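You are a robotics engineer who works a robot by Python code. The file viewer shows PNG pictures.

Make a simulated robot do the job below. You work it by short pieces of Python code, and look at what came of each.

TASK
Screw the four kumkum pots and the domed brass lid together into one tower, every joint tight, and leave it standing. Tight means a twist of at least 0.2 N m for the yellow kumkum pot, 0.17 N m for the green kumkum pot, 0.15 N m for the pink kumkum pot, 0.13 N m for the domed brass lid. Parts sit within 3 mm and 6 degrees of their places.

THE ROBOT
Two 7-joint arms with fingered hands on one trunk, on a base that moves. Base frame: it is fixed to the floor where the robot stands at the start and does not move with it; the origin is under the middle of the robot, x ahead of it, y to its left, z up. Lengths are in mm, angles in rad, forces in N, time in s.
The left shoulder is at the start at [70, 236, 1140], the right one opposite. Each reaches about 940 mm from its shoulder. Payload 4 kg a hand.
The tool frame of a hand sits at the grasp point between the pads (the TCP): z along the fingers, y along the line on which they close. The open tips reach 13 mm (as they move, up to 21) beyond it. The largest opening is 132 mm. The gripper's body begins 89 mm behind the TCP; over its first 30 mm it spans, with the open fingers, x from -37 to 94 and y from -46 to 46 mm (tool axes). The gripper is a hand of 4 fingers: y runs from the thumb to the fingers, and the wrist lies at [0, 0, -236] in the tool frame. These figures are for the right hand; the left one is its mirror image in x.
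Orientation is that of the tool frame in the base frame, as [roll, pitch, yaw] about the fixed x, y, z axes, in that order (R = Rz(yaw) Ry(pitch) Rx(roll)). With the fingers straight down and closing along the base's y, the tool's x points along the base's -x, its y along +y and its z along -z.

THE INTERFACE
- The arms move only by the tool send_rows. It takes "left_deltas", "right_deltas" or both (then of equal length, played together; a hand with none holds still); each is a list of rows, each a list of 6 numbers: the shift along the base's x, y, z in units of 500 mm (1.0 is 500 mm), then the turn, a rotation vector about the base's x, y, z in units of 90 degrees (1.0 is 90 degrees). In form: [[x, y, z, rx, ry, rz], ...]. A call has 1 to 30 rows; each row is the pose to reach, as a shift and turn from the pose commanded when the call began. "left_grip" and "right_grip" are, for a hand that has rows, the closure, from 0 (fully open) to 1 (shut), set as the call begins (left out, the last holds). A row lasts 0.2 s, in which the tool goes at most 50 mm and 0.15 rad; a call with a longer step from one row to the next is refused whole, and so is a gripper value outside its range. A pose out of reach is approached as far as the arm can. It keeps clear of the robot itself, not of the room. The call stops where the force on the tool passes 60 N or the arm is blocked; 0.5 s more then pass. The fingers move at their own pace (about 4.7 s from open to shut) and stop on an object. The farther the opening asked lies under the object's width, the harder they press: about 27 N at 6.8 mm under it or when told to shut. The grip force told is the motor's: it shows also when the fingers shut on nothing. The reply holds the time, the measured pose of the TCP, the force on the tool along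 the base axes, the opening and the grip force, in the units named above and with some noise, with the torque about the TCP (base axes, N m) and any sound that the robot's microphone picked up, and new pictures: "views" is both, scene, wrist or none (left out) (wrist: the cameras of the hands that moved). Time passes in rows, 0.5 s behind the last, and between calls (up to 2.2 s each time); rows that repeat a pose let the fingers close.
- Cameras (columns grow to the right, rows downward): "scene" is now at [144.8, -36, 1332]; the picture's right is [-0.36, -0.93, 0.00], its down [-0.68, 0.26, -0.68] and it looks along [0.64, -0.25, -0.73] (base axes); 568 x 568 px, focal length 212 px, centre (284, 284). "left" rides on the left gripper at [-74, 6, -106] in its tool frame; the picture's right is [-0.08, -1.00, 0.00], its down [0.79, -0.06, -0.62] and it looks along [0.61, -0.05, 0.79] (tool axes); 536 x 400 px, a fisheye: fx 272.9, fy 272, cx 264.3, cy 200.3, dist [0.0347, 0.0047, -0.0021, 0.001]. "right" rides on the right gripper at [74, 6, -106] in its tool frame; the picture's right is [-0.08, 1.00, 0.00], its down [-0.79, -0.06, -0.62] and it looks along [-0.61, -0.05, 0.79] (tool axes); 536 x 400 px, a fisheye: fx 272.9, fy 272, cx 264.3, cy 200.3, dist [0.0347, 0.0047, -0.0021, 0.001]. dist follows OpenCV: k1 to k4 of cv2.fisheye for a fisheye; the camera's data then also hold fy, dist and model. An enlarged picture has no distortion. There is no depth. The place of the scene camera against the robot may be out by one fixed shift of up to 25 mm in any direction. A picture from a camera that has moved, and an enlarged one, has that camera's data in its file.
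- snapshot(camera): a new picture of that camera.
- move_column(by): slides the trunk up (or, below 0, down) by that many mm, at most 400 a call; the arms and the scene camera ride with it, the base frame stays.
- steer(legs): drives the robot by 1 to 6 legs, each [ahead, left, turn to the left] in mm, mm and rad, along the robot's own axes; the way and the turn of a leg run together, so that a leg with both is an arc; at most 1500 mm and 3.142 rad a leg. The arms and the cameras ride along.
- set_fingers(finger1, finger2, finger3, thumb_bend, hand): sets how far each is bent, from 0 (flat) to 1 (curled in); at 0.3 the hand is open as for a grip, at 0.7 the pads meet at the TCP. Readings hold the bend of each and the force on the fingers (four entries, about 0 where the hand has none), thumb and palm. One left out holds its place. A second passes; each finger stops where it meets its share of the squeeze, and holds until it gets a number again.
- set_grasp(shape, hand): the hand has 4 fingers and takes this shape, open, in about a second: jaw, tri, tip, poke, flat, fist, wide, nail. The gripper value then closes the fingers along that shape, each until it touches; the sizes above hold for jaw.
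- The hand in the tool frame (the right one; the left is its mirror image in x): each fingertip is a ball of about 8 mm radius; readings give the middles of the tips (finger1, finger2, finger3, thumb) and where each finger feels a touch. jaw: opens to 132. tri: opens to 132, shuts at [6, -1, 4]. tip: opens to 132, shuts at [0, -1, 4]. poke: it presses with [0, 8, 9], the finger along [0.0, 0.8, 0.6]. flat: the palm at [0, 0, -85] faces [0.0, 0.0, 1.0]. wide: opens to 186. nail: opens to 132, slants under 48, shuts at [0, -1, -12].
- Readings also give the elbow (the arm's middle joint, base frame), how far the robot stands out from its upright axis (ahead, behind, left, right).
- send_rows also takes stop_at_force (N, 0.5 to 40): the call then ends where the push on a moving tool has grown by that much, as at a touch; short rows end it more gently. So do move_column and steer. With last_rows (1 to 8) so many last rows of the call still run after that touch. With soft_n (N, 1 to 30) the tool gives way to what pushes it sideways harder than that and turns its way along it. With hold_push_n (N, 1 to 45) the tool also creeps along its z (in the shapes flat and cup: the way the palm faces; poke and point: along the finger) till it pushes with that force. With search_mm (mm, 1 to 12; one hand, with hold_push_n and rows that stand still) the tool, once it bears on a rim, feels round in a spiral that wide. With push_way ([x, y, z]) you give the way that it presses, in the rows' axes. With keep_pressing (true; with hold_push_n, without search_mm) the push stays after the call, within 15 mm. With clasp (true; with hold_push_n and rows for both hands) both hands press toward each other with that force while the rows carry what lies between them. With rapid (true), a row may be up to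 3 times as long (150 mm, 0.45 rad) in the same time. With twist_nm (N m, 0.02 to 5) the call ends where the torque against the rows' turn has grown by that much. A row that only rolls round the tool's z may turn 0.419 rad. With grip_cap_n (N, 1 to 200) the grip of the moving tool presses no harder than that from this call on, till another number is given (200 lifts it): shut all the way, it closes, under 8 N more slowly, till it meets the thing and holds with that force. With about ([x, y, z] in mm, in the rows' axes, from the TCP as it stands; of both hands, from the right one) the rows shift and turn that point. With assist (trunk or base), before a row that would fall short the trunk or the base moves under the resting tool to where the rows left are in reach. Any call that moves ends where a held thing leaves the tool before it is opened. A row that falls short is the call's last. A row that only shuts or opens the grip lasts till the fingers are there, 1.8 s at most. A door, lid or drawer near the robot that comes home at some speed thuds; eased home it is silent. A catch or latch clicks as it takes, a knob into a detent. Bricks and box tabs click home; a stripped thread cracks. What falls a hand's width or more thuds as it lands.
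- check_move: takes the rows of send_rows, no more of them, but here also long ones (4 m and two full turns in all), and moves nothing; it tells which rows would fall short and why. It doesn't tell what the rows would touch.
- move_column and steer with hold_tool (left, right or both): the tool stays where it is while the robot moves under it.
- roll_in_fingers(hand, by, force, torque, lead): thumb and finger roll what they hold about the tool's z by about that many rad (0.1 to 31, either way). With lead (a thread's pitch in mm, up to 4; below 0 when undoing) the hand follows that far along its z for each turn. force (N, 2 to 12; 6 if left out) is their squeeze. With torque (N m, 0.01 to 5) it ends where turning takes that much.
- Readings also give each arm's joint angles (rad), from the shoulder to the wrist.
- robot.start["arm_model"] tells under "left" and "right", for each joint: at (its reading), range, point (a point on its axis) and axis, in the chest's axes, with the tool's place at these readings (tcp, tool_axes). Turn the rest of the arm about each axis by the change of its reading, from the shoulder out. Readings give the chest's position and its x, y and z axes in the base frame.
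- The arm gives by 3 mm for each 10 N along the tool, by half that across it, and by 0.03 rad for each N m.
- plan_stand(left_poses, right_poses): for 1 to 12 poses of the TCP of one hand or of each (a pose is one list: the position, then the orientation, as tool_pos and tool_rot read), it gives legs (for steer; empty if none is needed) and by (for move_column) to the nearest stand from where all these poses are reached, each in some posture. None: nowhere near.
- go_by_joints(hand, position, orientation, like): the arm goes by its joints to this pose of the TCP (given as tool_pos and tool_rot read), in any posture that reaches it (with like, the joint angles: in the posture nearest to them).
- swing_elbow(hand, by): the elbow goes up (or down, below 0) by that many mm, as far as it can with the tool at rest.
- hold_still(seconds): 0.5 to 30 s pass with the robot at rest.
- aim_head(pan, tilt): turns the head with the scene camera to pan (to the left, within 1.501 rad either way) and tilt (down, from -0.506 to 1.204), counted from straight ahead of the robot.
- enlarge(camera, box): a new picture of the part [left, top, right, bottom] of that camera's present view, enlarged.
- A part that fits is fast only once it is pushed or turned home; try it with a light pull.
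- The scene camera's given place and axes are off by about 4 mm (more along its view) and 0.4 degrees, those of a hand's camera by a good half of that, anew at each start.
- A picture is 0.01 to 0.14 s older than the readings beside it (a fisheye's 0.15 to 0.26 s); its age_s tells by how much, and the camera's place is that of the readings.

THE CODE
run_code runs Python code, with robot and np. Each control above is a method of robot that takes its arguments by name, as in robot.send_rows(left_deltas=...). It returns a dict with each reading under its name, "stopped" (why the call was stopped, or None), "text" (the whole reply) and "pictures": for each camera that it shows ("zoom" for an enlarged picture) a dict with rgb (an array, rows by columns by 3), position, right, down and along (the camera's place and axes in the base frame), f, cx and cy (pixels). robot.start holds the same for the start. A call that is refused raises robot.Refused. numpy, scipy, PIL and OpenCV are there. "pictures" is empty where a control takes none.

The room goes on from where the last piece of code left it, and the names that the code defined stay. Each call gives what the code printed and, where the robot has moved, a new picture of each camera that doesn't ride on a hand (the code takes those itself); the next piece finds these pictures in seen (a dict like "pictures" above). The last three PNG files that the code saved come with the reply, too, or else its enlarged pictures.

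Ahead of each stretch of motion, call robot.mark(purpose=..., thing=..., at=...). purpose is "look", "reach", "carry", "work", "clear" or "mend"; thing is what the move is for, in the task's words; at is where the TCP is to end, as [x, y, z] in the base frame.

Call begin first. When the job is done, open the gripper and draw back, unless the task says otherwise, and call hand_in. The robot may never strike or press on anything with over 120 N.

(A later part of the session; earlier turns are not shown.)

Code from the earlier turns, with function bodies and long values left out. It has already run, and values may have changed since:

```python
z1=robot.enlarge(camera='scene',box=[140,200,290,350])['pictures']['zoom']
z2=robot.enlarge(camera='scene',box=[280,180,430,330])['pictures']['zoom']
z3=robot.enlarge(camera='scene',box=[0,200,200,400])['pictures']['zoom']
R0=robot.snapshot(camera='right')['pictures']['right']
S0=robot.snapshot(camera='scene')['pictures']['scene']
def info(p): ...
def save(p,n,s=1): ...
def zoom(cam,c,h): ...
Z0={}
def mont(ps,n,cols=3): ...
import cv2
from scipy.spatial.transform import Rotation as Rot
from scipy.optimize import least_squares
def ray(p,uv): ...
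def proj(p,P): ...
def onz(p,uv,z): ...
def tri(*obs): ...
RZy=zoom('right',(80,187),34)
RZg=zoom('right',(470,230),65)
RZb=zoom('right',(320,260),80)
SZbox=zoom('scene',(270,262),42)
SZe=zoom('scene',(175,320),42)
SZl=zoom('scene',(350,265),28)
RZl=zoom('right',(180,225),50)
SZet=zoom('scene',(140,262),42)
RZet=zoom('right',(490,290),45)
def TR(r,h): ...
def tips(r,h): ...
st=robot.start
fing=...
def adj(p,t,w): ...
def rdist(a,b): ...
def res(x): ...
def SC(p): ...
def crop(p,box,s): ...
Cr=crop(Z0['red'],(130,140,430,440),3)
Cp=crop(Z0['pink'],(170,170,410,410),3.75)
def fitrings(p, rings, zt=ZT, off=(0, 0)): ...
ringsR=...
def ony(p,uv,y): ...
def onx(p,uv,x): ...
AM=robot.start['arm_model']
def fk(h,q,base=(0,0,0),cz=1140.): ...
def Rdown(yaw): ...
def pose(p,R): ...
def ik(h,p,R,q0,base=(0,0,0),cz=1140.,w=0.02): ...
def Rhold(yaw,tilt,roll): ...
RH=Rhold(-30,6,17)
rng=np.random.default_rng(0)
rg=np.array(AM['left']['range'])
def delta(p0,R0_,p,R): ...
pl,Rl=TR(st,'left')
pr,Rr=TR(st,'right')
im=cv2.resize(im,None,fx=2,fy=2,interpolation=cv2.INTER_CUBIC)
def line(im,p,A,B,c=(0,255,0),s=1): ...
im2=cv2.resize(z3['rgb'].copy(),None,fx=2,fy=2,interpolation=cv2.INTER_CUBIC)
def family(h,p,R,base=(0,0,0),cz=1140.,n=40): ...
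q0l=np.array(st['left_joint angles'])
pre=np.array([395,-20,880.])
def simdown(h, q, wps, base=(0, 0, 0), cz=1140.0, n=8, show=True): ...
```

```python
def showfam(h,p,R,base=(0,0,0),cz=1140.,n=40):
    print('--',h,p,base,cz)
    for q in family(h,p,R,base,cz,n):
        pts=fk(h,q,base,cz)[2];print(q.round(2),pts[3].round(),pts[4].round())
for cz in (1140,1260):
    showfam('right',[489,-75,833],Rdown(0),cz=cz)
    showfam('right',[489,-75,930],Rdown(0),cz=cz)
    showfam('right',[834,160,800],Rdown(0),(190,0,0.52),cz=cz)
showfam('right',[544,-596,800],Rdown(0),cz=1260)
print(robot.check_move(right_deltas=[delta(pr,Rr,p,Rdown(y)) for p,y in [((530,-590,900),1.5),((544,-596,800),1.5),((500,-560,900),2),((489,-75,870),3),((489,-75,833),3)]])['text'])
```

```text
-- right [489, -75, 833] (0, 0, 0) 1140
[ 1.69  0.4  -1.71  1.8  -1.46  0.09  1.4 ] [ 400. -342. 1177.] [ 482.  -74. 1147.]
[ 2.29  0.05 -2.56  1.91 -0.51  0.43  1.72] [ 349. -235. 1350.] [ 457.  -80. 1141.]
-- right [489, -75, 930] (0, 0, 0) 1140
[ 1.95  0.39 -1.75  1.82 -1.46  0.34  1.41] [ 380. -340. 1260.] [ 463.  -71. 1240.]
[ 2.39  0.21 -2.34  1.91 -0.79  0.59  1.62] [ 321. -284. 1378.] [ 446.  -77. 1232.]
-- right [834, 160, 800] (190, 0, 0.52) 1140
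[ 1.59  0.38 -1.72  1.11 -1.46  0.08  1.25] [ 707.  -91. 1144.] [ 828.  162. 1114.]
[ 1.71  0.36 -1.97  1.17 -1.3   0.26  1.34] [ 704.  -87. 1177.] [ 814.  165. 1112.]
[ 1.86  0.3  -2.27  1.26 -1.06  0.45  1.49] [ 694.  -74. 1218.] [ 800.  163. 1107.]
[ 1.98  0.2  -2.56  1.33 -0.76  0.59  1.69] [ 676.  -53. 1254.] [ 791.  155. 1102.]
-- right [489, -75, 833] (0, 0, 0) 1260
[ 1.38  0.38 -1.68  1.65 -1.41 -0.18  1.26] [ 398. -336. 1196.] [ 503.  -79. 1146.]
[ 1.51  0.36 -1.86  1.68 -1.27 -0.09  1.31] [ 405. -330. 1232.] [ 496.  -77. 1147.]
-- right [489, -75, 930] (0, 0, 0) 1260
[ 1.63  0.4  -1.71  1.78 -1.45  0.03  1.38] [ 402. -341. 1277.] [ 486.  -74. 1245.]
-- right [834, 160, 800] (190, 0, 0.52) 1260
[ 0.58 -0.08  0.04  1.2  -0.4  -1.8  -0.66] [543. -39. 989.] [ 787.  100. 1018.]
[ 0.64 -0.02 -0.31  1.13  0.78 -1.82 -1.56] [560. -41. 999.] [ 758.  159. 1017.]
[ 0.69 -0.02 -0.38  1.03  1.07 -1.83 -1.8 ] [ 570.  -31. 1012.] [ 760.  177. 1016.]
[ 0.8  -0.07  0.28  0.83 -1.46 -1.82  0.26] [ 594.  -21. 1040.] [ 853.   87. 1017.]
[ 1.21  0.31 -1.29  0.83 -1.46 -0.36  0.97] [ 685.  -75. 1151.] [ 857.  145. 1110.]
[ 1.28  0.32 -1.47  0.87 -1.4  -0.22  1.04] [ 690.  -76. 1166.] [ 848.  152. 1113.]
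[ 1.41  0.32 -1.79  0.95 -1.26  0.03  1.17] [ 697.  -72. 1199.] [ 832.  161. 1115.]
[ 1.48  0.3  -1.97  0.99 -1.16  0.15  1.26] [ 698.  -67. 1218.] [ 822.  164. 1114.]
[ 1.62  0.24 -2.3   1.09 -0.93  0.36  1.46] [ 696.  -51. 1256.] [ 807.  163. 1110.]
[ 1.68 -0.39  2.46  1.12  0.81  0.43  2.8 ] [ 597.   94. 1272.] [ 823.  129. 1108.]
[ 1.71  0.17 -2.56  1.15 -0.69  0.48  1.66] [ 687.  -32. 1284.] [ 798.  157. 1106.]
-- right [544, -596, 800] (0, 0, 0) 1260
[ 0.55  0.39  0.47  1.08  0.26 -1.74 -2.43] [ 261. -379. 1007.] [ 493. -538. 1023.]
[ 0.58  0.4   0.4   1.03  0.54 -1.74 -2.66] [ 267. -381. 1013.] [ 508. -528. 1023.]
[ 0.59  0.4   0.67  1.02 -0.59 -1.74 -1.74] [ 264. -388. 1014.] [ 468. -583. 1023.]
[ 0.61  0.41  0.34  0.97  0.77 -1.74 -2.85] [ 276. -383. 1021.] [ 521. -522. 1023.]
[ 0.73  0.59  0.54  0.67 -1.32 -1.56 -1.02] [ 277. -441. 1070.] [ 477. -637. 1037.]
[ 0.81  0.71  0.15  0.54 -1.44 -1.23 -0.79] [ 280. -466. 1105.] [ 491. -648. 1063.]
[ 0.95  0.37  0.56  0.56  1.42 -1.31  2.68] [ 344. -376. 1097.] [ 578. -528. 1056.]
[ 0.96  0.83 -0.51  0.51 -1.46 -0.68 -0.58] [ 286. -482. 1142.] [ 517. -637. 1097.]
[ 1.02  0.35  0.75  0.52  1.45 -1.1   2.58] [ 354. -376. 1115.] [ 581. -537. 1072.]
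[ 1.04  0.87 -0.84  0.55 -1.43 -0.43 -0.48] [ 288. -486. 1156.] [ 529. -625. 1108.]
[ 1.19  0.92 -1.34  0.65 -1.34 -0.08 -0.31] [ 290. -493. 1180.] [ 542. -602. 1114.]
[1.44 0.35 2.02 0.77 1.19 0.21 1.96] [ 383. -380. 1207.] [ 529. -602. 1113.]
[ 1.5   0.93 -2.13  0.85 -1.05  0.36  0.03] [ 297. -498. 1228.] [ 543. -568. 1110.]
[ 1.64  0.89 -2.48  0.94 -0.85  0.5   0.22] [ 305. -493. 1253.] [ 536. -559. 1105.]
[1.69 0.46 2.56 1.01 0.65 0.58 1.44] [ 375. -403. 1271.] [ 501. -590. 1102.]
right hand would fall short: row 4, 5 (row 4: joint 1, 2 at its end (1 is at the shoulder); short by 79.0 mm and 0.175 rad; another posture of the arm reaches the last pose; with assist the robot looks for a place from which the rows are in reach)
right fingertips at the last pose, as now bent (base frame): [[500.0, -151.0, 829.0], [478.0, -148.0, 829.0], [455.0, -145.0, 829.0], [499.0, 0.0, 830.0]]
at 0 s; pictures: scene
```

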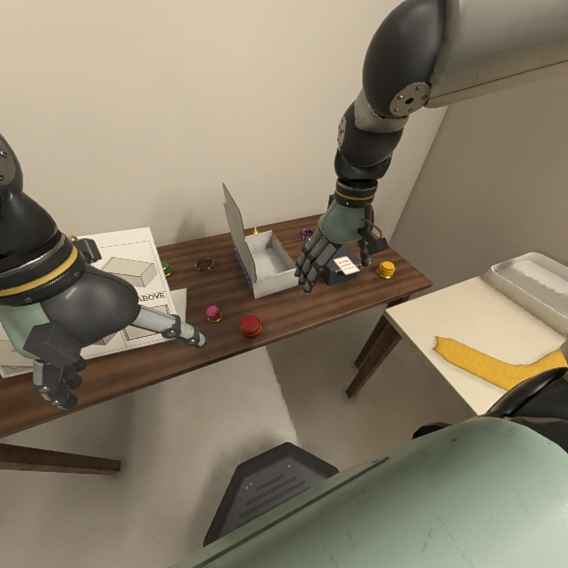

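```python
cz=1240.
qR,e=ik('right',np.array([535,-590,890.]),Rdown(1.6),[1.75,0.9,-2.1,1.2,-1.05,0.6,-1.6],cz=cz);print(qR,e)
q0r=np.array(st['right_joint angles'])
for s in np.linspace(0,1,9):
    a,B,pts=fk('right',q0r+(qR-q0r)*s,cz=cz);print(a.round(),B[:,2].round(2),pts[3].round())
q=simdown('right',qR,[(535,-590,890,1.6),(544,-596,800,1.6),(500,-560,890,1.9),(489,-75,870,4.1),(489,-75,833,4.1)],cz=cz)
pre=np.array([400,-24,860.])
for like in ([-0.1,0.4,-0.9,1.9,0.5,-0.3,1.15],[0.3,0.5,-1.5,1.9,1.1,-0.4,1.2]):
    qL,e=ik('left',pre,RH,like,cz=cz);print(qL,e)
    for s in np.linspace(0,1,9):
        a,B,pts=fk('left',q0l+(qL-q0l)*s,cz=cz);print(a.round(),B[:,2].round(2),pts[3].round(),pts[5].round())
showfam('left',[489,-75,805],RH,cz=cz)
showfam('left',[489,-75,805],RH,(190,0,0.52),cz=cz)
```

```text
[ 1.859  1.035 -2.272  1.094 -1.232  0.334 -1.536] 4.355861675186692e-10
[ 407. -261. 1124.] [ 0.01 -0.   -1.  ] [ 179. -450. 1493.]
[ 440. -369. 1149.] [ 0.15  0.1  -0.98] [ 110. -500. 1464.]
[ 442. -464. 1132.] [ 0.27  0.21 -0.94] [  63. -540. 1409.]
[ 437. -522. 1073.] [ 0.32  0.3  -0.9 ] [  47. -568. 1342.]
[ 442. -536.  992.] [ 0.31  0.39 -0.87] [  63. -582. 1279.]
[ 458. -519.  917.] [ 0.24  0.44 -0.86] [ 106. -582. 1234.]
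[ 479. -505.  864.] [ 0.13  0.41 -0.9 ] [ 163. -570. 1217.]
[ 504. -523.  849.] [ 0.04  0.27 -0.96] [ 221. -549. 1233.]
[ 535. -590.  890.] [-0.  0. -1.] [ 266. -521. 1278.]
(544, -596, 800, 1.6) [ 1.61  0.94 -2.27  0.92 -1.03  0.4  -1.51] elb [ 295. -501. 1230.] j5 [ 541. -565. 1108.] err 0.0
(500, -560, 890, 1.9) [ 1.96  1.16 -2.29  1.37 -1.25  0.22 -1.71] elb [ 226. -544. 1282.] j5 [ 497. -543. 1203.] err 0.0
(489, -75, 870, 4.1) [ 1.85  0.29 -2.14  1.8  -1.04  0.15 -2.62] elb [ 402. -310. 1319.] j5 [ 477.  -74. 1184.] err 0.0
(489, -75, 833, 4.1) [ 1.78  0.27 -2.17  1.76 -1.    0.1  -2.64] elb [ 408. -303. 1295.] j5 [ 481.  -74. 1147.] err 0.0
[-0.306  0.487 -0.981  2.096  0.532 -0.069  1.295] 8.556198338681373e-11
[ 322.   89. 1154.] [ 0. -0. -1.] [ 299.  385. 1457.] [ 321.   89. 1391.]
[ 290.    4. 1108.] [-0.26 -0.26 -0.93] [ 356.  383. 1374.] [ 350.   66. 1327.]
[ 252.  -76. 1098.] [-0.48 -0.52 -0.7 ] [ 385.  382. 1277.] [ 365.   48. 1265.]
[ 235. -140. 1120.] [-0.57 -0.74 -0.36] [ 381.  381. 1175.] [ 369.   36. 1204.]
[ 258. -179. 1147.] [-0.46 -0.89  0.02] [ 345.  379. 1080.] [ 366.   31. 1143.]
[ 316. -188. 1148.] [-0.15 -0.94  0.3 ] [ 280.  378. 1001.] [ 352.   35. 1078.]
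[ 383. -163. 1099.] [ 0.26 -0.89  0.38] [193. 377. 946.] [ 323.   47. 1009.]
[ 423. -107.  996.] [ 0.64 -0.73  0.23] [ 94. 376. 922.] [272.  67. 942.]
[400. -24. 860.] [ 0.86 -0.5  -0.1 ] [ -8. 375. 930.] [196.  93. 885.]
[ 0.201  0.61  -1.621  2.06   1.047 -0.197  1.472] 1.8043521734872887e-10
[ 322.   89. 1154.] [ 0. -0. -1.] [ 299.  385. 1457.] [ 321.   89. 1391.]
[ 301.    4. 1106.] [-0.23 -0.28 -0.93] [ 347.  388. 1389.] [ 355.   70. 1327.]
[ 275.  -77. 1091.] [-0.42 -0.55 -0.72] [ 375.  391. 1310.] [ 374.   54. 1262.]
[ 267. -141. 1101.] [-0.48 -0.78 -0.41] [ 381.  394. 1228.] [ 380.   43. 1196.]
[ 290. -181. 1115.] [-0.36 -0.93 -0.07] [ 365.  397. 1147.] [ 375.   39. 1130.]
[ 339. -189. 1108.] [-0.08 -0.98  0.19] [ 329.  400. 1074.] [ 357.   42. 1063.]
[ 393. -164. 1061.] [ 0.29 -0.92  0.27] [ 275.  403. 1013.] [324.  53. 997.]
[ 423. -106.  973.] [ 0.64 -0.75  0.16] [207. 406. 968.] [270.  70. 935.]
[400. -24. 860.] [ 0.86 -0.5  -0.1 ] [130. 409. 944.] [196.  93. 885.]
-- left [489, -75, 805] (0, 0, 0) 1240.0
[-0.46 -0.39 -0.1   1.72 -0.51 -0.06  0.78] [-44. 101. 940.] [216.  80. 834.]
[-0.43 -0.22 -0.27  1.74 -0.31 -0.01  0.91] [-42. 150. 922.] [218.  81. 837.]
[-0.23  0.15 -0.73  1.74  0.22  0.    1.26] [ 16. 269. 897.] [218.  81. 838.]
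[-0.13  0.25 -0.89  1.73  0.38 -0.02  1.37] [ 47. 297. 898.] [218.  82. 836.]
[-0.01  0.32 -1.07  1.72  0.54 -0.06  1.47] [ 82. 320. 902.] [218.  82. 833.]
[ 0.12  0.38 -1.26  1.71  0.69 -0.12  1.57] [121. 336. 910.] [219.  84. 829.]
[ 0.25  0.4  -1.44  1.69  0.82 -0.18  1.66] [157. 344. 920.] [220.  86. 825.]
[ 0.41  0.41 -1.66  1.67  0.98 -0.26  1.76] [199. 345. 935.] [223.  89. 820.]
[ 0.57  0.38 -1.88  1.64  1.12 -0.36  1.86] [241. 338. 954.] [228.  93. 814.]
[ 0.79  0.28 -2.23  1.6   1.34 -0.56  1.99] [299. 308. 987.] [239. 101. 806.]
-- left [489, -75, 805] (190, 0, 0.52) 1240.0
[-0.87 -0.39 -0.21  1.77 -0.96 -0.15  0.5 ] [   9.    8. 1011.] [214.  74. 830.]
[-0.62  0.11 -0.75  1.82 -0.29  0.05  0.87] [-32. 163. 943.] [219.  83. 842.]
[-0.43  0.25 -1.02  1.83  0.    0.07  1.03] [ -8. 229. 922.] [219.  82. 843.]
[-0.27  0.33 -1.24  1.83  0.23  0.06  1.16] [ 24. 273. 911.] [219.  82. 843.]
[-0.05  0.37 -1.53  1.81  0.49  0.02  1.31] [ 75. 315. 905.] [218.  81. 839.]
at 0 s; pictures: none, as the robot has not moved
```

```python
S={}
def upd(r,show=True,hs=('left','right')):
    S.update({k:v for k,v in r.items() if k not in('pictures','text')})
    if show:
        known=('left_','right_','t:','trunk','robot x','stands','chest','head')
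        ex=[l for l in r['text'].split('\n') if not l.startswith(known)]
        print('t',r.get('t'),'stopped',r.get('stopped'),ex,'base',r.get('robot x, y, heading'),'cz',r.get('chest position'))
        for h in hs:
            if h+'_tool_pos' in r: print(' ',h,r[h+'_tool_pos'],r[h+'_tool_rot'],'F',r[h+'_wrist_force'],'M',r[h+'_moment'],'gap',r[h+'_finger_gap'],r[h+'_gripper_force'],'\n    q',r[h+'_joint angles'],'elb',r[h+'_elbow'],'ff',r[h+'_finger forces'])
    return r
robot.mark(purpose='reach',thing='yellow kumkum pot',at=[544,-596,800])
upd(robot.move_column(by=100))
qR,e=ik('right',np.array([520,-590,960.]),Rdown(1.6),[1.95,0.95,-2.15,1.3,-1.1,0.6,-1.5],cz=1240);print(qR,e)
ps=pose([520,-590,960],Rdown(1.6))
r=upd(robot.go_by_joints(hand='right',position=ps[:3],orientation=ps[3:],like=[float(v) for v in qR]))
R1=robot.snapshot(camera='right')['pictures']['right'];save(R1,'a.png',2)
```

```text
t 1.8 stopped None [] base [1.7, 1.6, 0.006] cz [4.0, -0.7, 1240.5]
  left [325.9, 87.7, 1151.2] [3.141, -0.004, -3.139] F [0.7, -0.4, 0.4] M [0.03, -0.03, 0.01] gap 131.8 0.1 
    q [2.32, 0.531, -1.515, 2.316, -1.412, 0.764, -1.272] elb [298.8, 382.2, 1455.7] ff [0.0, 0.0, 0.1, 0.1, 0.0, 0.0]
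  right [410.0, -260.9, 1120.0] [3.141, -0.002, 3.141] F [-0.4, -0.4, 1.2] M [-0.03, -0.01, -0.01] gap 131.8 0.2 
    q [-0.323, 2.421, 0.649, 2.225, -1.121, 0.698, 1.243] elb [179.2, -449.0, 1494.5] ff [0.0, 0.1, 0.0, 0.0, 0.1, 0.0]
[ 2.096  1.07  -2.37   1.188 -1.358  0.348 -1.544] 2.6230415225830636e-10
t 7.7 stopped None [] base [1.7, 1.6, 0.006] cz [3.6, -2.1, 1239.6]
  left [325.0, 87.4, 1152.0] [3.141, -0.003, -3.139] F [0.0, 0.4, 0.4] M [0.01, 0.0, 0.02] gap 131.8 0.0 
    q [2.321, 0.534, -1.513, 2.318, -1.412, 0.766, -1.272] elb [296.7, 382.4, 1455.3] ff [0.1, 0.0, 0.0, 0.0, 0.0, 0.0]
  right [520.2, -592.4, 959.2] [3.141, -0.003, -1.545] F [0.8, -0.6, 0.4] M [0.03, -0.04, -0.01] gap 131.8 0.2 
    q [2.084, 1.087, -2.323, 1.194, -1.388, 0.318, -1.55] elb [241.3, -532.9, 1311.5] ff [0.0, 0.1, 0.0, 0.0, 0.0, 0.1]
at 8 s; pictures: scene, a.png
```

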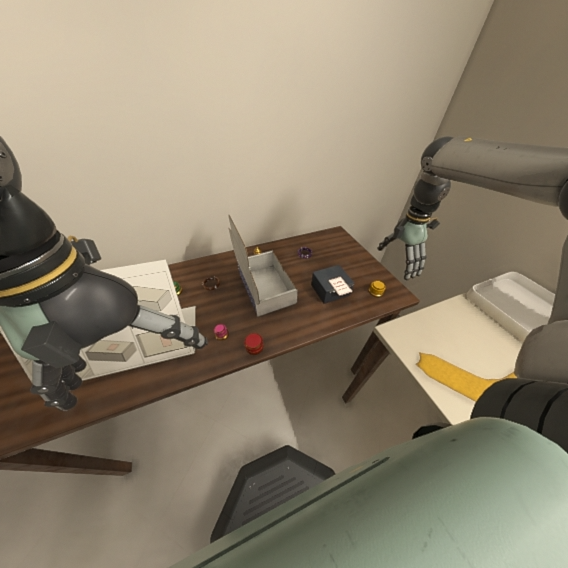

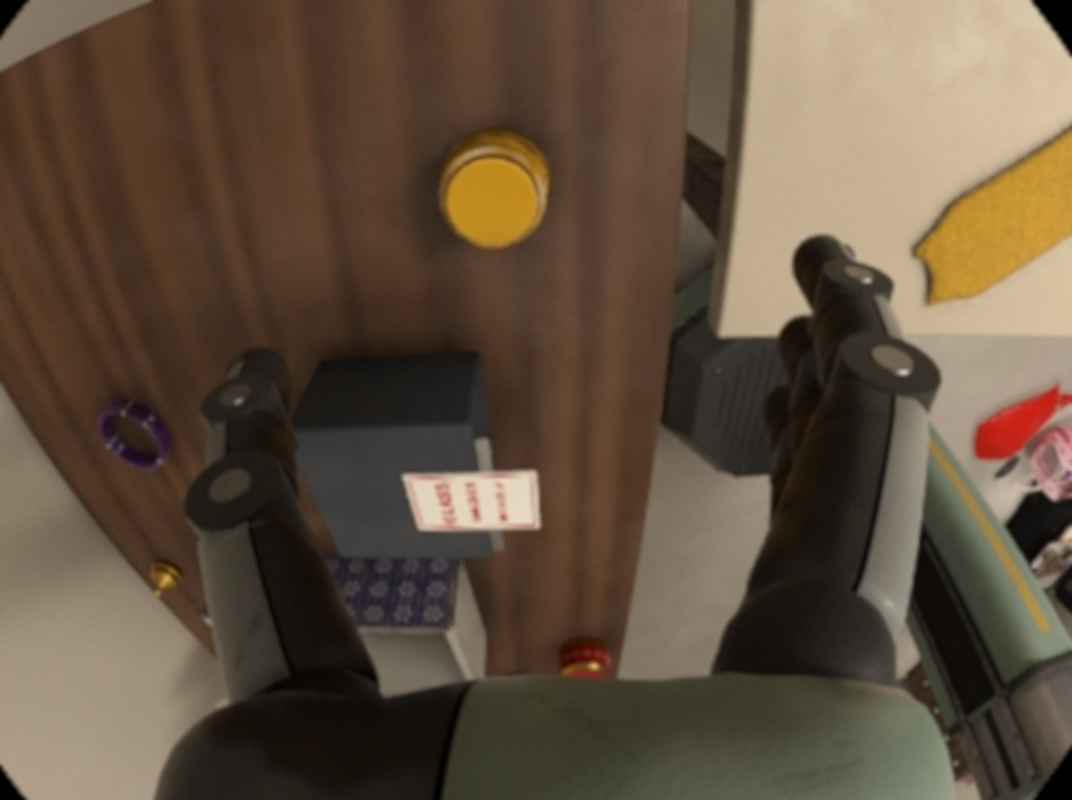

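```python
R1y=zoom('right',(247,95),45);R1l=zoom('right',(236,250),45);R1lid=zoom('right',(84,289),25);R1r=zoom('right',(292,325),33)
info(R1y)
mont([R1y,R1l,R1lid,R1r],'a.png',2)
robot.mark(purpose='reach',thing='red kumkum pot',at=[489,-75,805])
pre=np.array([400,-24,865.])
qL,e=ik('left',pre,RH,[-0.1,0.55,-1.25,2.08,0.75,-0.12,1.37],cz=1240);print(qL,e)
ps=pose(pre,RH)
r=upd(robot.go_by_joints(hand='left',position=ps[:3],orientation=ps[3:],like=[float(v) for v in qL]))
L1=robot.snapshot(camera='left')['pictures']['left'];save(L1,'b.png',2)
```

```text
{'position': array([ 518.7, -666. , 1066.9]), 'right': array([-0.999,  0.05 ,  0.003]), 'down': array([0.041, 0.788, 0.614]), 'along': array([ 0.028,  0.614, -0.789]), 'f': 1359.6, 'cx': 365.5, 'cy': 841.8, 'age_s': 0.201}
[-0.103  0.576 -1.241  2.099  0.758 -0.125  1.367] 9.859061965164966e-12
t 14.7 stopped None [] base [1.7, 1.6, 0.006] cz [0.9, -2.3, 1240.2]
  left [398.9, -23.2, 865.8] [1.926, 1.256, 1.387] F [-0.9, -0.4, -0.4] M [0.0, 0.04, 0.0] gap 131.9 0.0 
    q [-0.127, 0.576, -1.213, 2.112, 0.74, -0.12, 1.356] elb [41.6, 400.6, 933.4] ff [0.0, 0.0, 0.1, 0.0, 0.0, 0.0]
  right [521.7, -591.7, 958.5] [3.141, -0.001, -1.545] F [-0.2, 0.5, 0.2] M [-0.02, 0.02, -0.03] gap 131.8 0.1 
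    q [2.079, 1.08, -2.323, 1.185, -1.384, 0.321, -1.55] elb [240.4, -532.1, 1310.2] ff [0.0, 0.1, 0.1, 0.1, 0.0, 0.0]
at 15 s; pictures: scene, a.png, b.png
```

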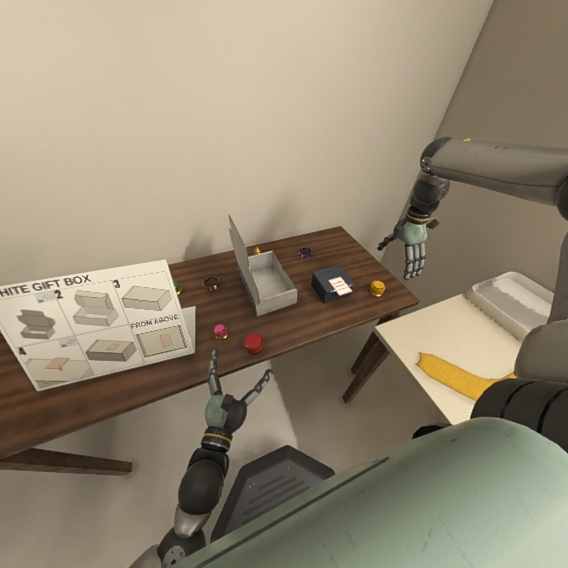

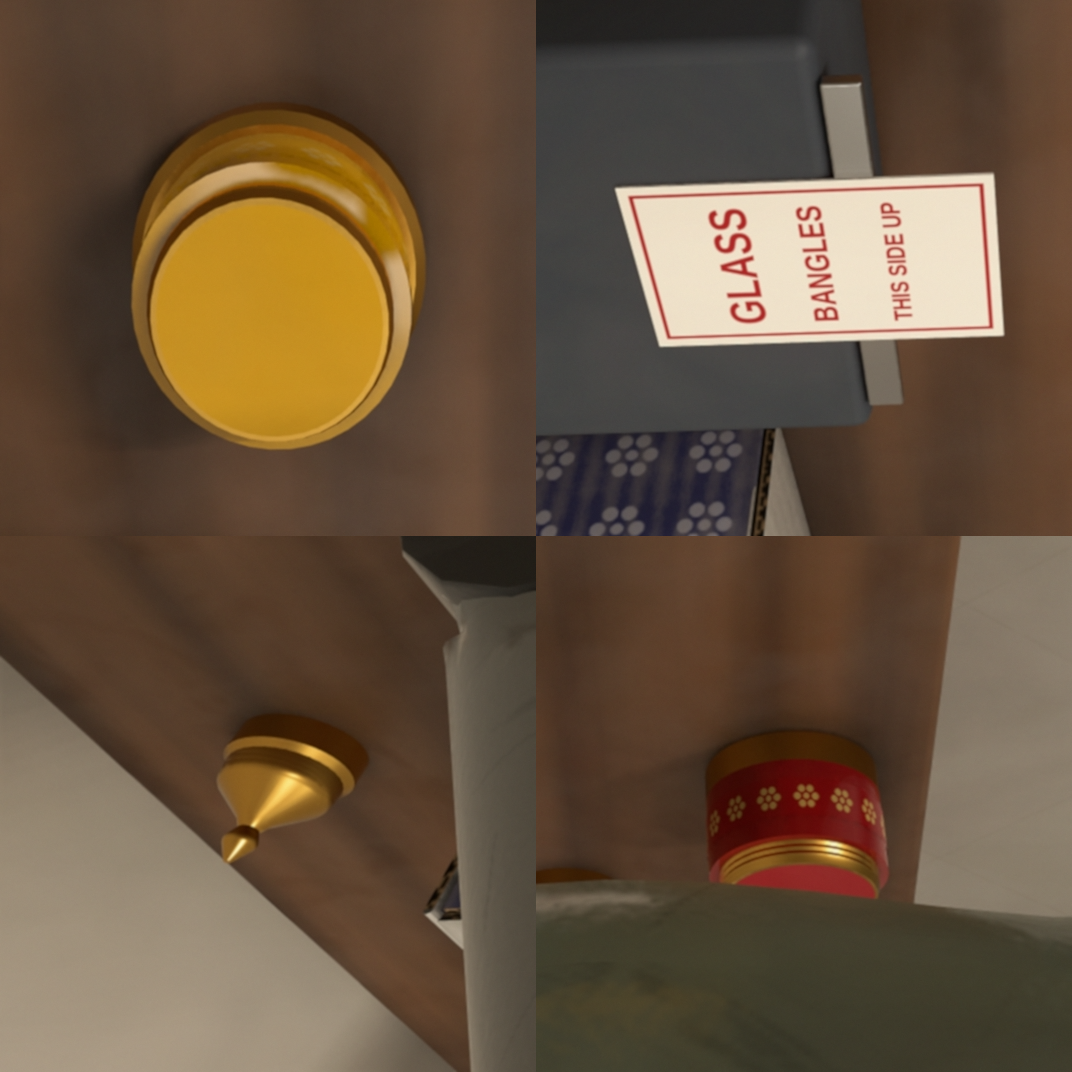

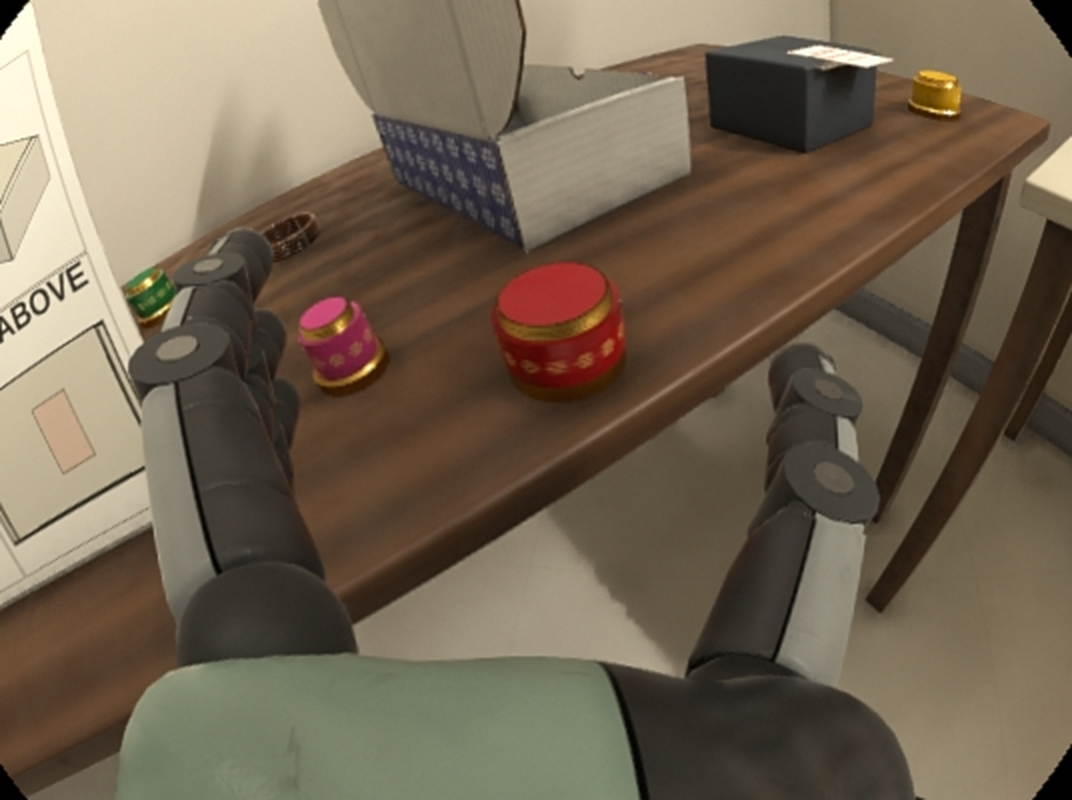

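```python
L1r=zoom('left',(280,162),45);L1p=zoom('left',(171,172),45);L1y=zoom('left',(440,48),45);L1g=zoom('left',(60,160),45)
mont([L1r,L1p,L1y,L1g],'a.png',2)
S1=robot.snapshot(camera='scene')['pictures']['scene'];info(S1)
S1r=zoom('scene',(238,335),30);S1y=zoom('scene',(358,287),30);S1h=zoom('scene',(238,390),45);S1b=zoom('scene',(262,265),52)
mont([S1r,S1y,S1h,S1b],'b.png',2)
L1b=zoom('left',(260,85),85);save(L1b,'c.png',2)
```

```text
{'position': array([ 144.5,  -37.4, 1431.9]), 'right': array([-0.361, -0.932, -0.001]), 'down': array([-0.68 ,  0.264, -0.684]), 'along': array([ 0.638, -0.247, -0.729]), 'f': 212.3, 'cx': 284.0, 'cy': 284.0, 'age_s': 0.103}
at 15 s; pictures: a.png, b.png, c.png
```

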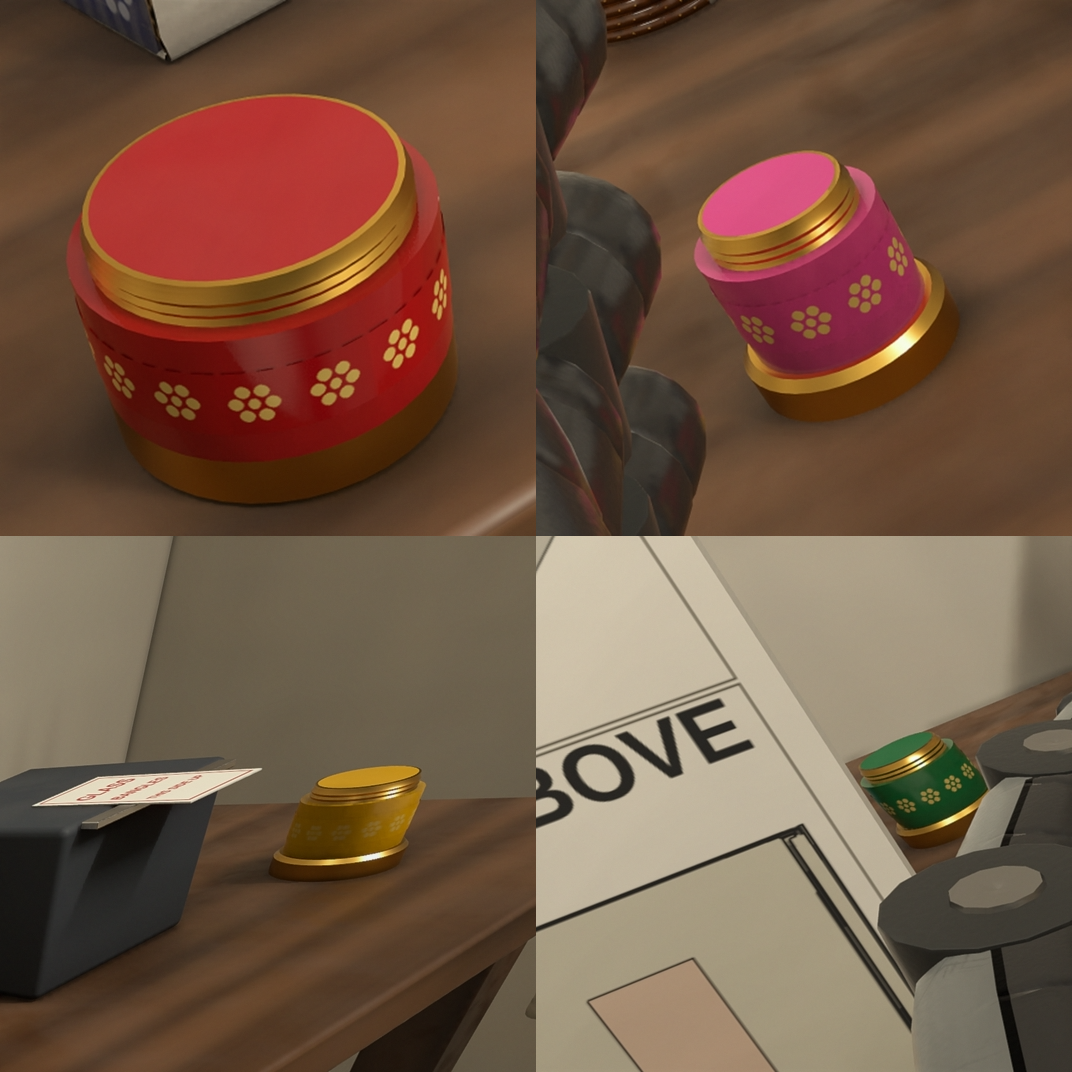

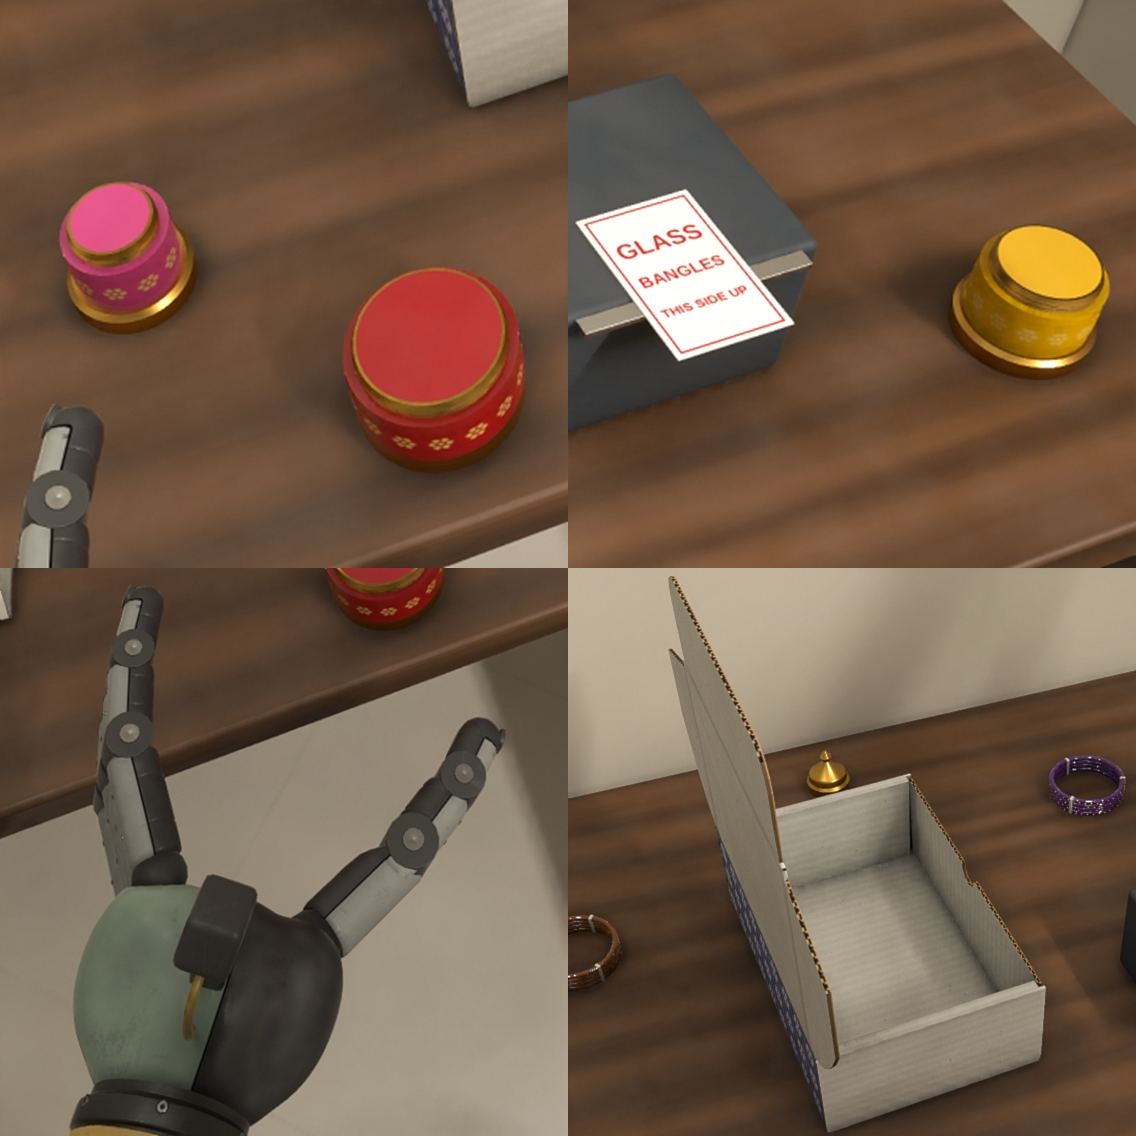

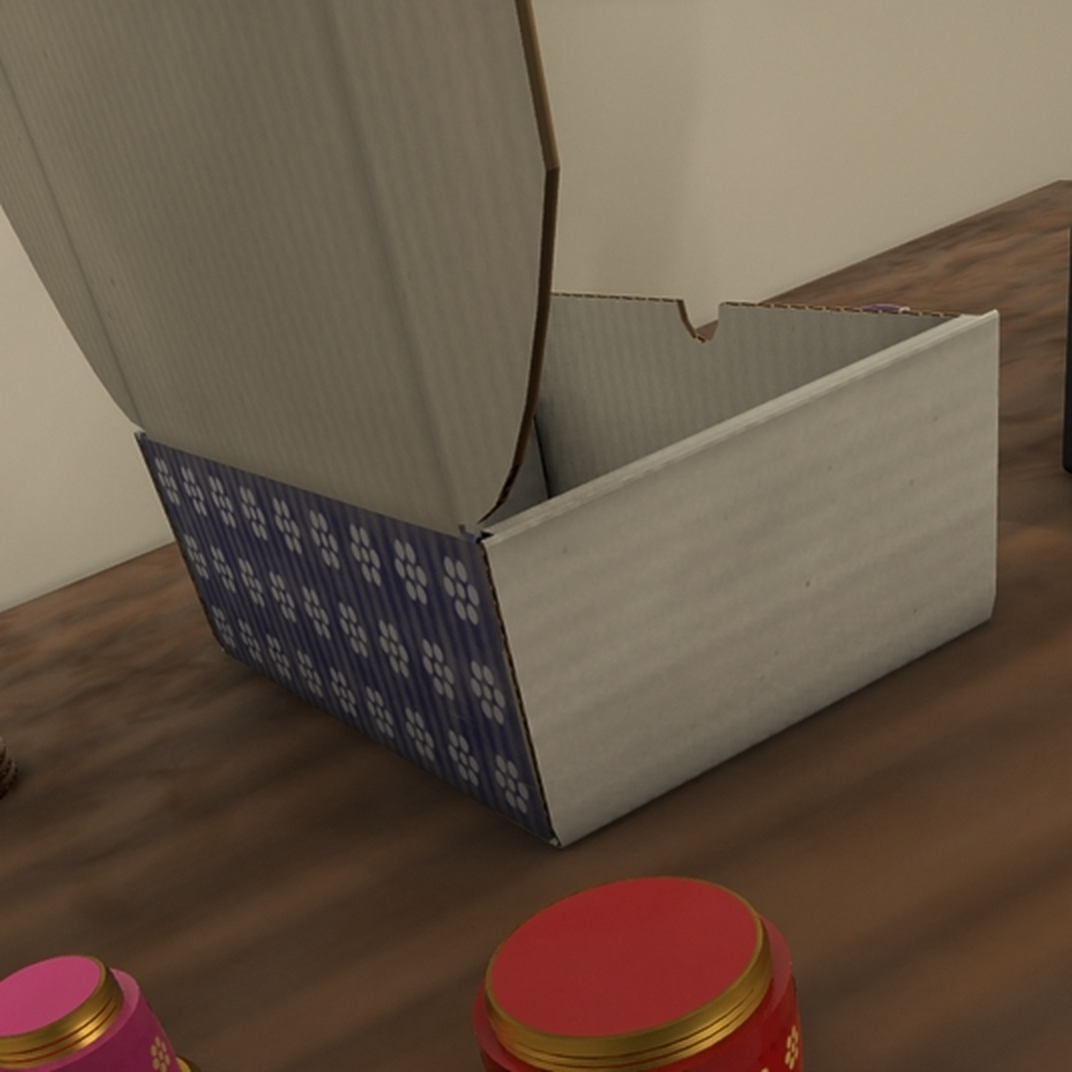

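```python
def camadj(p,x):
    q=dict(p);C=np.array([p['right'],p['down'],p['along']]).T
    C2=C@Rot.from_rotvec(x[3:6]).as_matrix()
    q['position']=p['position']+C@x[:3];q['right'],q['down'],q['along']=C2.T
    return q
OB={
'labTL':[('s',SZl,(118,230)),('r',RZl,(297,300)),('r',R1l,(660-536,347)),('l',L1y,(32,806-536)),('s',S1y,(576-568,222))],
'labTR':[('s',SZl,(248,196)),('r',RZl,(137,309)),('r',R1l,(615-536,188)),('l',L1y,(97,777-536)),('s',S1y,(687-568,190))],
'labBL':[('s',SZl,(244,380)),('r',RZl,(219,97)),('r',R1l,(1004-536,335)),('l',L1y,(203,800-536)),('s',S1y,(680-568,361))],
'labBR':[('s',SZl,(947-568,908-568)),('r',R1l,(993-536,173)),('l',L1y,(263,768-536)),('s',S1y,(795-568,323))],
'boxFLbot':[('s',SZbox,(183,531)),('r',RZb,(369,28)),('l',L1b,(281,424)),('s',S1r,(470,107))],
'boxFRbot':[('s',SZbox,(473,440)),('r',RZb,(88,55)),('l',L1b,(496.5,310)),('s',S1b,(1040-568,1059-568))],
'boxBRtop':[('s',SZbox,(297,71)),('r',RZb,(127,404)),('r',R1lid,(424,915-536)),('s',S1b,(910-568,774-568))],
'lidtip':[('s',Z0['lid'],(286,243)),('r',RZb,(182,422)),('r',R1lid,(227,863-536)),('s',S1b,(825.5-568,750-568))],
'yellowtop':[('s',Z0['yellow'],(311,229)),('r',RZy,(252,316)),('r',R1y,(270,321)),('l',L1y,(369,777-536)),('s',S1y,(1051-568,262))],
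'redtop':[('s',Cr,(420,311)),('l',L1r,(244,184)),('s',S1r,(429,335))],
'pinktop':[('s',Cp,(355,229)),('l',L1p,(768-536,194)),('s',S1r,(111,218))],
'easeltop':[('s',SZet,(346,48)),('r',RZet,(423,433))],
'draw2':[('s',SZe,(233,179)),('r',RZg,(344,195)),('l',L1g,(803-536,825-536))],
}
tl1=tips(S,'left')
FING=[('s',)+f for f in fing]+[('s',S1r,(76,432),tl1[0]),('s',S1h,(481,737-568),tl1[3])]
IDX={'s':0,'l':6,'r':12}
def bundle():
    names=list(OB)
    P0=np.array([tri(*[(p,uv) for c,p,uv in OB[k]])[0] for k in names])
    def f(x):
        r=[]
        for i,k in enumerate(names):
            Pt=x[18+3*i:21+3*i]
            for c,p,uv in OB[k]:
                o,d=ray(camadj(p,x[IDX[c]:IDX[c]+6]),uv);r+=list(np.cross(Pt-o,d)/(0.3+0.0008*np.linalg.norm(Pt-o)))
        for c,p,uv,Pt in FING:
            o,d=ray(camadj(p,x[IDX[c]:IDX[c]+6]),uv);r+=list(np.cross(Pt-o,d)/2)
        r+=list(x[:3]/15)+list(x[3:6]/.005)+list(x[6:9]/2)+list(x[9:12]/.003)+list(x[12:15]/2)+list(x[15:18]/.003)
        return np.array(r)
    s=least_squares(f,np.r_[np.zeros(18),P0.ravel()],x_scale=([1]*3+[.001]*3)*3+[1]*P0.size,loss='soft_l1')
    print(s.x[:18].reshape(3,6),'rms',s.fun.std())
    for k in names: print(k,tri(*[(camadj(p,s.x[IDX[c]:IDX[c]+6]),uv) for c,p,uv in OB[k]]))
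    return s.x[:18]
XC=bundle()
def CA(c,p): return camadj(p,XC[IDX[c]:IDX[c]+6])
print('wing corner',tri((CA('l',L1b),(277,85)),(CA('s',S1b),(829-568,992-568)),(CA('s',SZbox),(180,293))))
print('wing low',tri((CA('l',L1b),(257,238)),(CA('s',S1b),(836-568,1055-568)),(CA('s',SZbox),(192,405))))
print('wing top root',tri((CA('s',S1b),(783-568,868-568)),(CA('s',z1),(398,147))))
print('flap top front',tri((CA('s',S1b),(760-568,755-568)),(CA('s',z1),(383,48))),'flap top back',tri((CA('s',S1b),(671-568,577-568)),(CA('s',S0),(558/2.5,459/2.5))),'back wing',tri((CA('s',S1b),(670-568,650-568)),(CA('s',z1),(317,10))))
o1,d1=ray(CA('l',L1y),(150,660-536));o2,d2=ray(CA('s',S0),np.array((1050,435))/2.5)
t=np.linalg.solve(np.c_[d1[:2],-d2[:2]],(o2-o1)[:2]);print('wall corner',o1+t[0]*d1)
```

```text
[[ 8.508  2.606 13.438 -0.001 -0.002 -0.002]
 [-0.196  2.203 -2.718  0.    -0.001 -0.001]
 [-0.659 -0.217 -4.048 -0.    -0.    -0.002]] rms 0.4799121959046241
labTL (array([ 601.2, -399.7,  854.3]), [0.3, 0.2, 0.2, 0.3, 0.2])
labTR (array([ 601.6, -449.7,  854.1]), [0.4, 0.2, 0.2, 0.7, 0.5])
labBL (array([ 524. , -400.2,  854.6]), [0.8, 0.6, 0.8, 2.4, 0.3])
labBR (array([ 525.4, -450. ,  854.1]), [0.1, 0.2, 0.3, 0.2])
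boxFLbot (array([ 593.4, -116.3,  780.9]), [0.5, 0.2, 0.3, 0.3])
boxFRbot (array([ 601.2, -272. ,  778.5]), [0.5, 0.7, 0.2, 0.3])
boxBRtop (array([ 843.1, -262.2,  855.3]), [0.5, 0.1, 0.4, 0.2])
lidtip (array([ 948. , -219.9,  816. ]), [0.4, 0.4, 0.5, 0.4])
yellowtop (array([ 540. , -592.4,  817.9]), [0.5, 0.4, 0.4, 0.4, 0.1])
redtop (array([483.9, -74.1, 820.7]), [0.3, 0.4, 0.1])
pinktop (array([565.1,  15.6, 821.6]), [0.0, 0.0, 0.0])
easeltop (array([ 680.5,   94.2, 1043.6]), [0.0, 0.0])
draw2 (array([580.8, 117.1, 873.8]), [0.5, 0.3, 0.4])
wing corner (array([ 589.6, -134.4,  921.2]), [12.4, 5.8, 9.7])
wing low (array([ 588.3, -126.5,  867.6]), [2.3, 2.5, 2.0])
wing top root (array([ 607.5, -116.7, 1005. ]), [0.0, 0.0])
flap top front (array([ 618.7, -117.6, 1070.7]), [1.4, 1.4]) flap top back (array([ 821.9, -110.4, 1063.5]), [0.5, 0.5]) back wing (array([ 885.9, -105.4,  976.5]), [0.4, 0.4])
wall corner [ 1037.579 -1189.328   813.071]
at 15 s; pictures: none, as the robot has not moved
```

```python
for nm,c,p,uvs in [('L','l',L1b,[(277,85),(264,0),(257,238),(240,262)]),('S1','s',S1b,[(829-568,992-568),(836-568,1055-568),(790-568,885-568),(783-568,868-568)]),('S0','s',SZbox,[(180,293),(192,405),(125,150)])]:
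    for y in (-117,-122):
        print(nm,y,[ony(CA(c,p),uv,y).round() for uv in uvs])
o1,d1=ray(CA('l',L1b),(270,42));o2,d2=ray(CA('s',S1b),(810-568,940-568))
t=np.linalg.solve(np.c_[d1[:2],-d2[:2]],(o2-o1)[:2]);print('wing edge',o1+t[0]*d1,o2+t[1]*d2)
print('table edge',[onz(CA('l',L1),np.array(u)/2,779).round() for u in [(400,545),(650,400),(900,225)]],[onz(CA('s',S1h),u,772).round() for u in [(0,837-568),(300,727-568),(567,630-568)]])
ringsRL=dict(bot=[(130,455),(180,488),(260,504),(340,492),(410,455),(450,405)],
 sk=[(115,418),(170,451),(250,462),(330,448),(400,412),(450,350)],
 sh=[(67,255),(85,298),(130,329),(210,343),(300,329),(380,287),(425,240),(439,195),(425,158)],
 nb=[(110,299),(200,326),(290,315),(370,275),(412,225)],
 top=[(81,215),(110,165),(190,115),(290,94),(370,108),(407,155),(385,208),(300,265),(190,288),(110,270)])
for zt in (776,780,784):
    fitrings(L1r,ringsRL,zt);fitrings(CA('l',L1r),ringsRL,zt);fitrings(CA('s',Cr),ringsR,zt);print()
```

```text
L -117 [array([ 536., -117.,  922.]), array([ 535., -117.,  942.]), array([ 574., -117.,  872.]), array([ 596., -117.,  860.])]
L -122 [array([ 545., -122.,  921.]), array([ 544., -122.,  941.]), array([ 584., -122.,  869.]), array([ 607., -122.,  856.])]
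S1 -117 [array([ 526., -117.,  992.]), array([ 531., -117.,  937.]), array([ 595., -117., 1004.]), array([ 610., -117., 1003.])]
S1 -122 [array([ 553., -122.,  961.]), array([ 558., -122.,  902.]), array([ 627., -122.,  973.]), array([ 643., -122.,  973.])]
S0 -117 [array([ 524., -117.,  991.]), array([ 530., -117.,  929.]), array([ 595., -117., 1003.])]
S0 -122 [array([ 551., -122.,  967.]), array([ 557., -122.,  901.]), array([ 627., -122.,  980.])]
wing edge [ 526.284 -111.596  932.877] [ 526.284 -111.596 1030.615]
table edge [array([444.,  35., 779.]), array([439., -86., 779.]), array([ 443., -310.,  779.])] [array([429., 125., 772.]), array([429., -14., 772.]), array([ 428., -151.,  772.])]
centre [492.8 -78.4] {'bot': (np.float64(59.2), 0), 'sk': (np.float64(60.7), np.float64(10.3)), 'sh': (np.float64(58.8), np.float64(33.7)), 'nb': (np.float64(52.6), np.float64(34.0)), 'top': (np.float64(50.3), np.float64(40.4))} rms 0.34
centre [490.5 -76.5] {'bot': (np.float64(59.3), 0), 'sk': (np.float64(60.9), np.float64(10.3)), 'sh': (np.float64(59.0), np.float64(33.8)), 'nb': (np.float64(52.7), np.float64(34.0)), 'top': (np.float64(50.5), np.float64(40.5))} rms 0.34
centre [488.2 -74.6] {'bot': (np.float64(59.6), 0), 'sk': (np.float64(58.3), np.float64(7.1)), 'sh': (np.float64(58.5), np.float64(31.9)), 'nb': (np.float64(51.9), np.float64(31.6)), 'top': (np.float64(50.1), np.float64(38.2))} rms 0.16

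centre [488.6 -76.3] {'bot': (np.float64(57.9), 0), 'sk': (np.float64(59.3), np.float64(10.0)), 'sh': (np.float64(57.5), np.float64(32.9)), 'nb': (np.float64(51.4), np.float64(33.2)), 'top': (np.float64(49.2), np.float64(39.4))} rms 0.33
centre [486.2 -74.4] {'bot': (np.float64(58.0), 0), 'sk': (np.float64(59.4), np.float64(10.1)), 'sh': (np.float64(57.6), np.float64(33.0)), 'nb': (np.float64(51.5), np.float64(33.3)), 'top': (np.float64(49.3), np.float64(39.5))} rms 0.33
centre [485.7 -74.4] {'bot': (np.float64(59.2), 0), 'sk': (np.float64(57.9), np.float64(7.1)), 'sh': (np.float64(58.1), np.float64(31.7)), 'nb': (np.float64(51.6), np.float64(31.4)), 'top': (np.float64(49.7), np.float64(38.0))} rms 0.16

centre [484.3 -74.2] {'bot': (np.float64(56.5), 0), 'sk': (np.float64(57.9), np.float64(9.8)), 'sh': (np.float64(56.1), np.float64(32.1)), 'nb': (np.float64(50.1), np.float64(32.4)), 'top': (np.float64(48.0), np.float64(38.5))} rms 0.32
centre [481.9 -72.4] {'bot': (np.float64(56.6), 0), 'sk': (np.float64(58.0), np.float64(9.8)), 'sh': (np.float64(56.3), np.float64(32.2)), 'nb': (np.float64(50.3), np.float64(32.5)), 'top': (np.float64(48.2), np.float64(38.6))} rms 0.33
centre [483.2 -74.2] {'bot': (np.float64(58.8), 0), 'sk': (np.float64(57.5), np.float64(7.0)), 'sh': (np.float64(57.6), np.float64(31.5)), 'nb': (np.float64(51.2), np.float64(31.1)), 'top': (np.float64(49.4), np.float64(37.7))} rms 0.16
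at 15 s; pictures: none, as the robot has not moved
```

```python
from scipy.spatial.transform import Slerp
CMD={'left':(pre.copy(),RH.copy()),'right':(np.array([520,-590,960.]),Rdown(1.6))}
def ease(n):
    s=np.linspace(0,1,n+1)[1:];return 0.5*s+0.5*(s*s*(3-2*s))
def path(h,pts,n,R=None,dyaw=0.):
    p0,R0_=CMD[h];pts=np.array([p0]+[np.array(p,float) for p in pts])
    d=np.r_[0,np.cumsum(np.linalg.norm(np.diff(pts,axis=0),axis=1)+1e-9)];out=[]
    rv=np.array([0,0,dyaw]) if R is None else Rot.from_matrix(R@R0_.T).as_rotvec()
    for s in ease(n):
        p=np.array([np.interp(s*d[-1],d,pts[:,k]) for k in range(3)])
        out.append([float(v) for v in np.r_[(p-p0)/500,rv*s/(np.pi/2)]])
    return out
def send(left=None,right=None,show=True,**kw):
    if left is not None: kw['left_deltas']=left
    if right is not None: kw['right_deltas']=right
    r=upd(robot.send_rows(**kw),show)
    for h,rows in(('left',left),('right',right)):
        if rows is None: continue
        if r['stopped'] or 'hold_push_n' in kw or 'about' in kw: CMD[h]=TR(r,h)
        else:
            l=np.array(rows[-1]);CMD[h]=(CMD[h][0]+l[:3]*500,Rot.from_rotvec(l[3:]*np.pi/2).as_matrix()@CMD[h][1])
    return r
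robot.mark(purpose='reach',thing='red kumkum pot and yellow kumkum pot',at=[540,-592,812])
r=upd(robot.set_fingers(hand='left',finger1=0.1,finger2=0.2,finger3=0.45,thumb_bend=0.46),hs=('left',));print(S['left_bend'],S['left_fingertips'])
r=send(left=path('left',[[455,-58,828]],9),right=path('right',[[538,-591,900],[539,-591,850]],9),right_grip=0.42)
print(S['left_bend'],S['left_fingertips'],S['right_fingertips'])
R2y=zoom('right',(266,150),60);L2r=zoom('left',(270,185),70);S2=zoom('scene',(245,352),40)
L2=robot.snapshot(camera='left')['pictures']['left']
mont([R2y,L2r,S2,L2],'a.png',2)
```

```text
t 15.9 stopped None [] base [1.7, 1.6, 0.006] cz [0.9, -2.3, 1240.2]
  left [398.9, -23.2, 865.8] [1.925, 1.256, 1.387] F [0.3, 0.6, 0.3] M [0.03, 0.02, -0.03] gap 151.5 0.1 
    q [-0.127, 0.576, -1.213, 2.11, 0.74, -0.12, 1.356] elb [41.6, 400.6, 933.4] ff [0.0, 0.1, 0.1, 0.0, 0.0, 0.0]
[0.09, 0.2, 0.41, 0.31] [[-22.4, 95.2, -5.6], [-0.1, 84.0, -0.3], [22.7, 54.9, 6.6], [0.0, -70.0, 4.3]]
t 18.2 stopped None ["left joints allow a turn about the tool's z of: [4.712, -1.92]", "right joints allow a turn about the tool's z of: [4.712, -1.571]"] base [1.7, 1.6, 0.006] cz [2.9, -1.5, 1236.8]
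  left [457.1, -57.5, 829.7] [1.923, 1.256, 1.385] F [0.1, -0.2, -0.5] M [0.02, 0.01, 0.0] gap 126.4 0.0 
    q [-0.019, 0.438, -1.166, 1.89, 0.653, -0.122, 1.452] elb [77.2, 355.1, 913.1] ff [0.0, 0.0, 0.1, 0.1, 0.0, 0.0]
  right [539.9, -592.7, 849.8] [3.141, -0.001, -1.545] F [0.6, 0.0, -0.3] M [-0.01, -0.04, 0.0] gap 77.1 0.1 
    q [1.737, 1.018, -2.201, 1.04, -1.183, 0.314, -1.539] elb [275.9, -520.5, 1252.6] ff [0.1, 0.0, 0.1, 0.0, 0.0, 0.1]
[0.1, 0.2, 0.45, 0.42] [[-22.4, 95.2, -5.6], [-0.1, 84.0, -0.3], [23.1, 50.3, 4.9], [0.2, -45.3, 2.9]] [[23.2, 46.9, 5.0], [0.3, 46.7, 5.1], [-22.8, 45.6, 4.4], [0.5, -47.4, 4.2]]
at 18 s; pictures: scene, a.png
```

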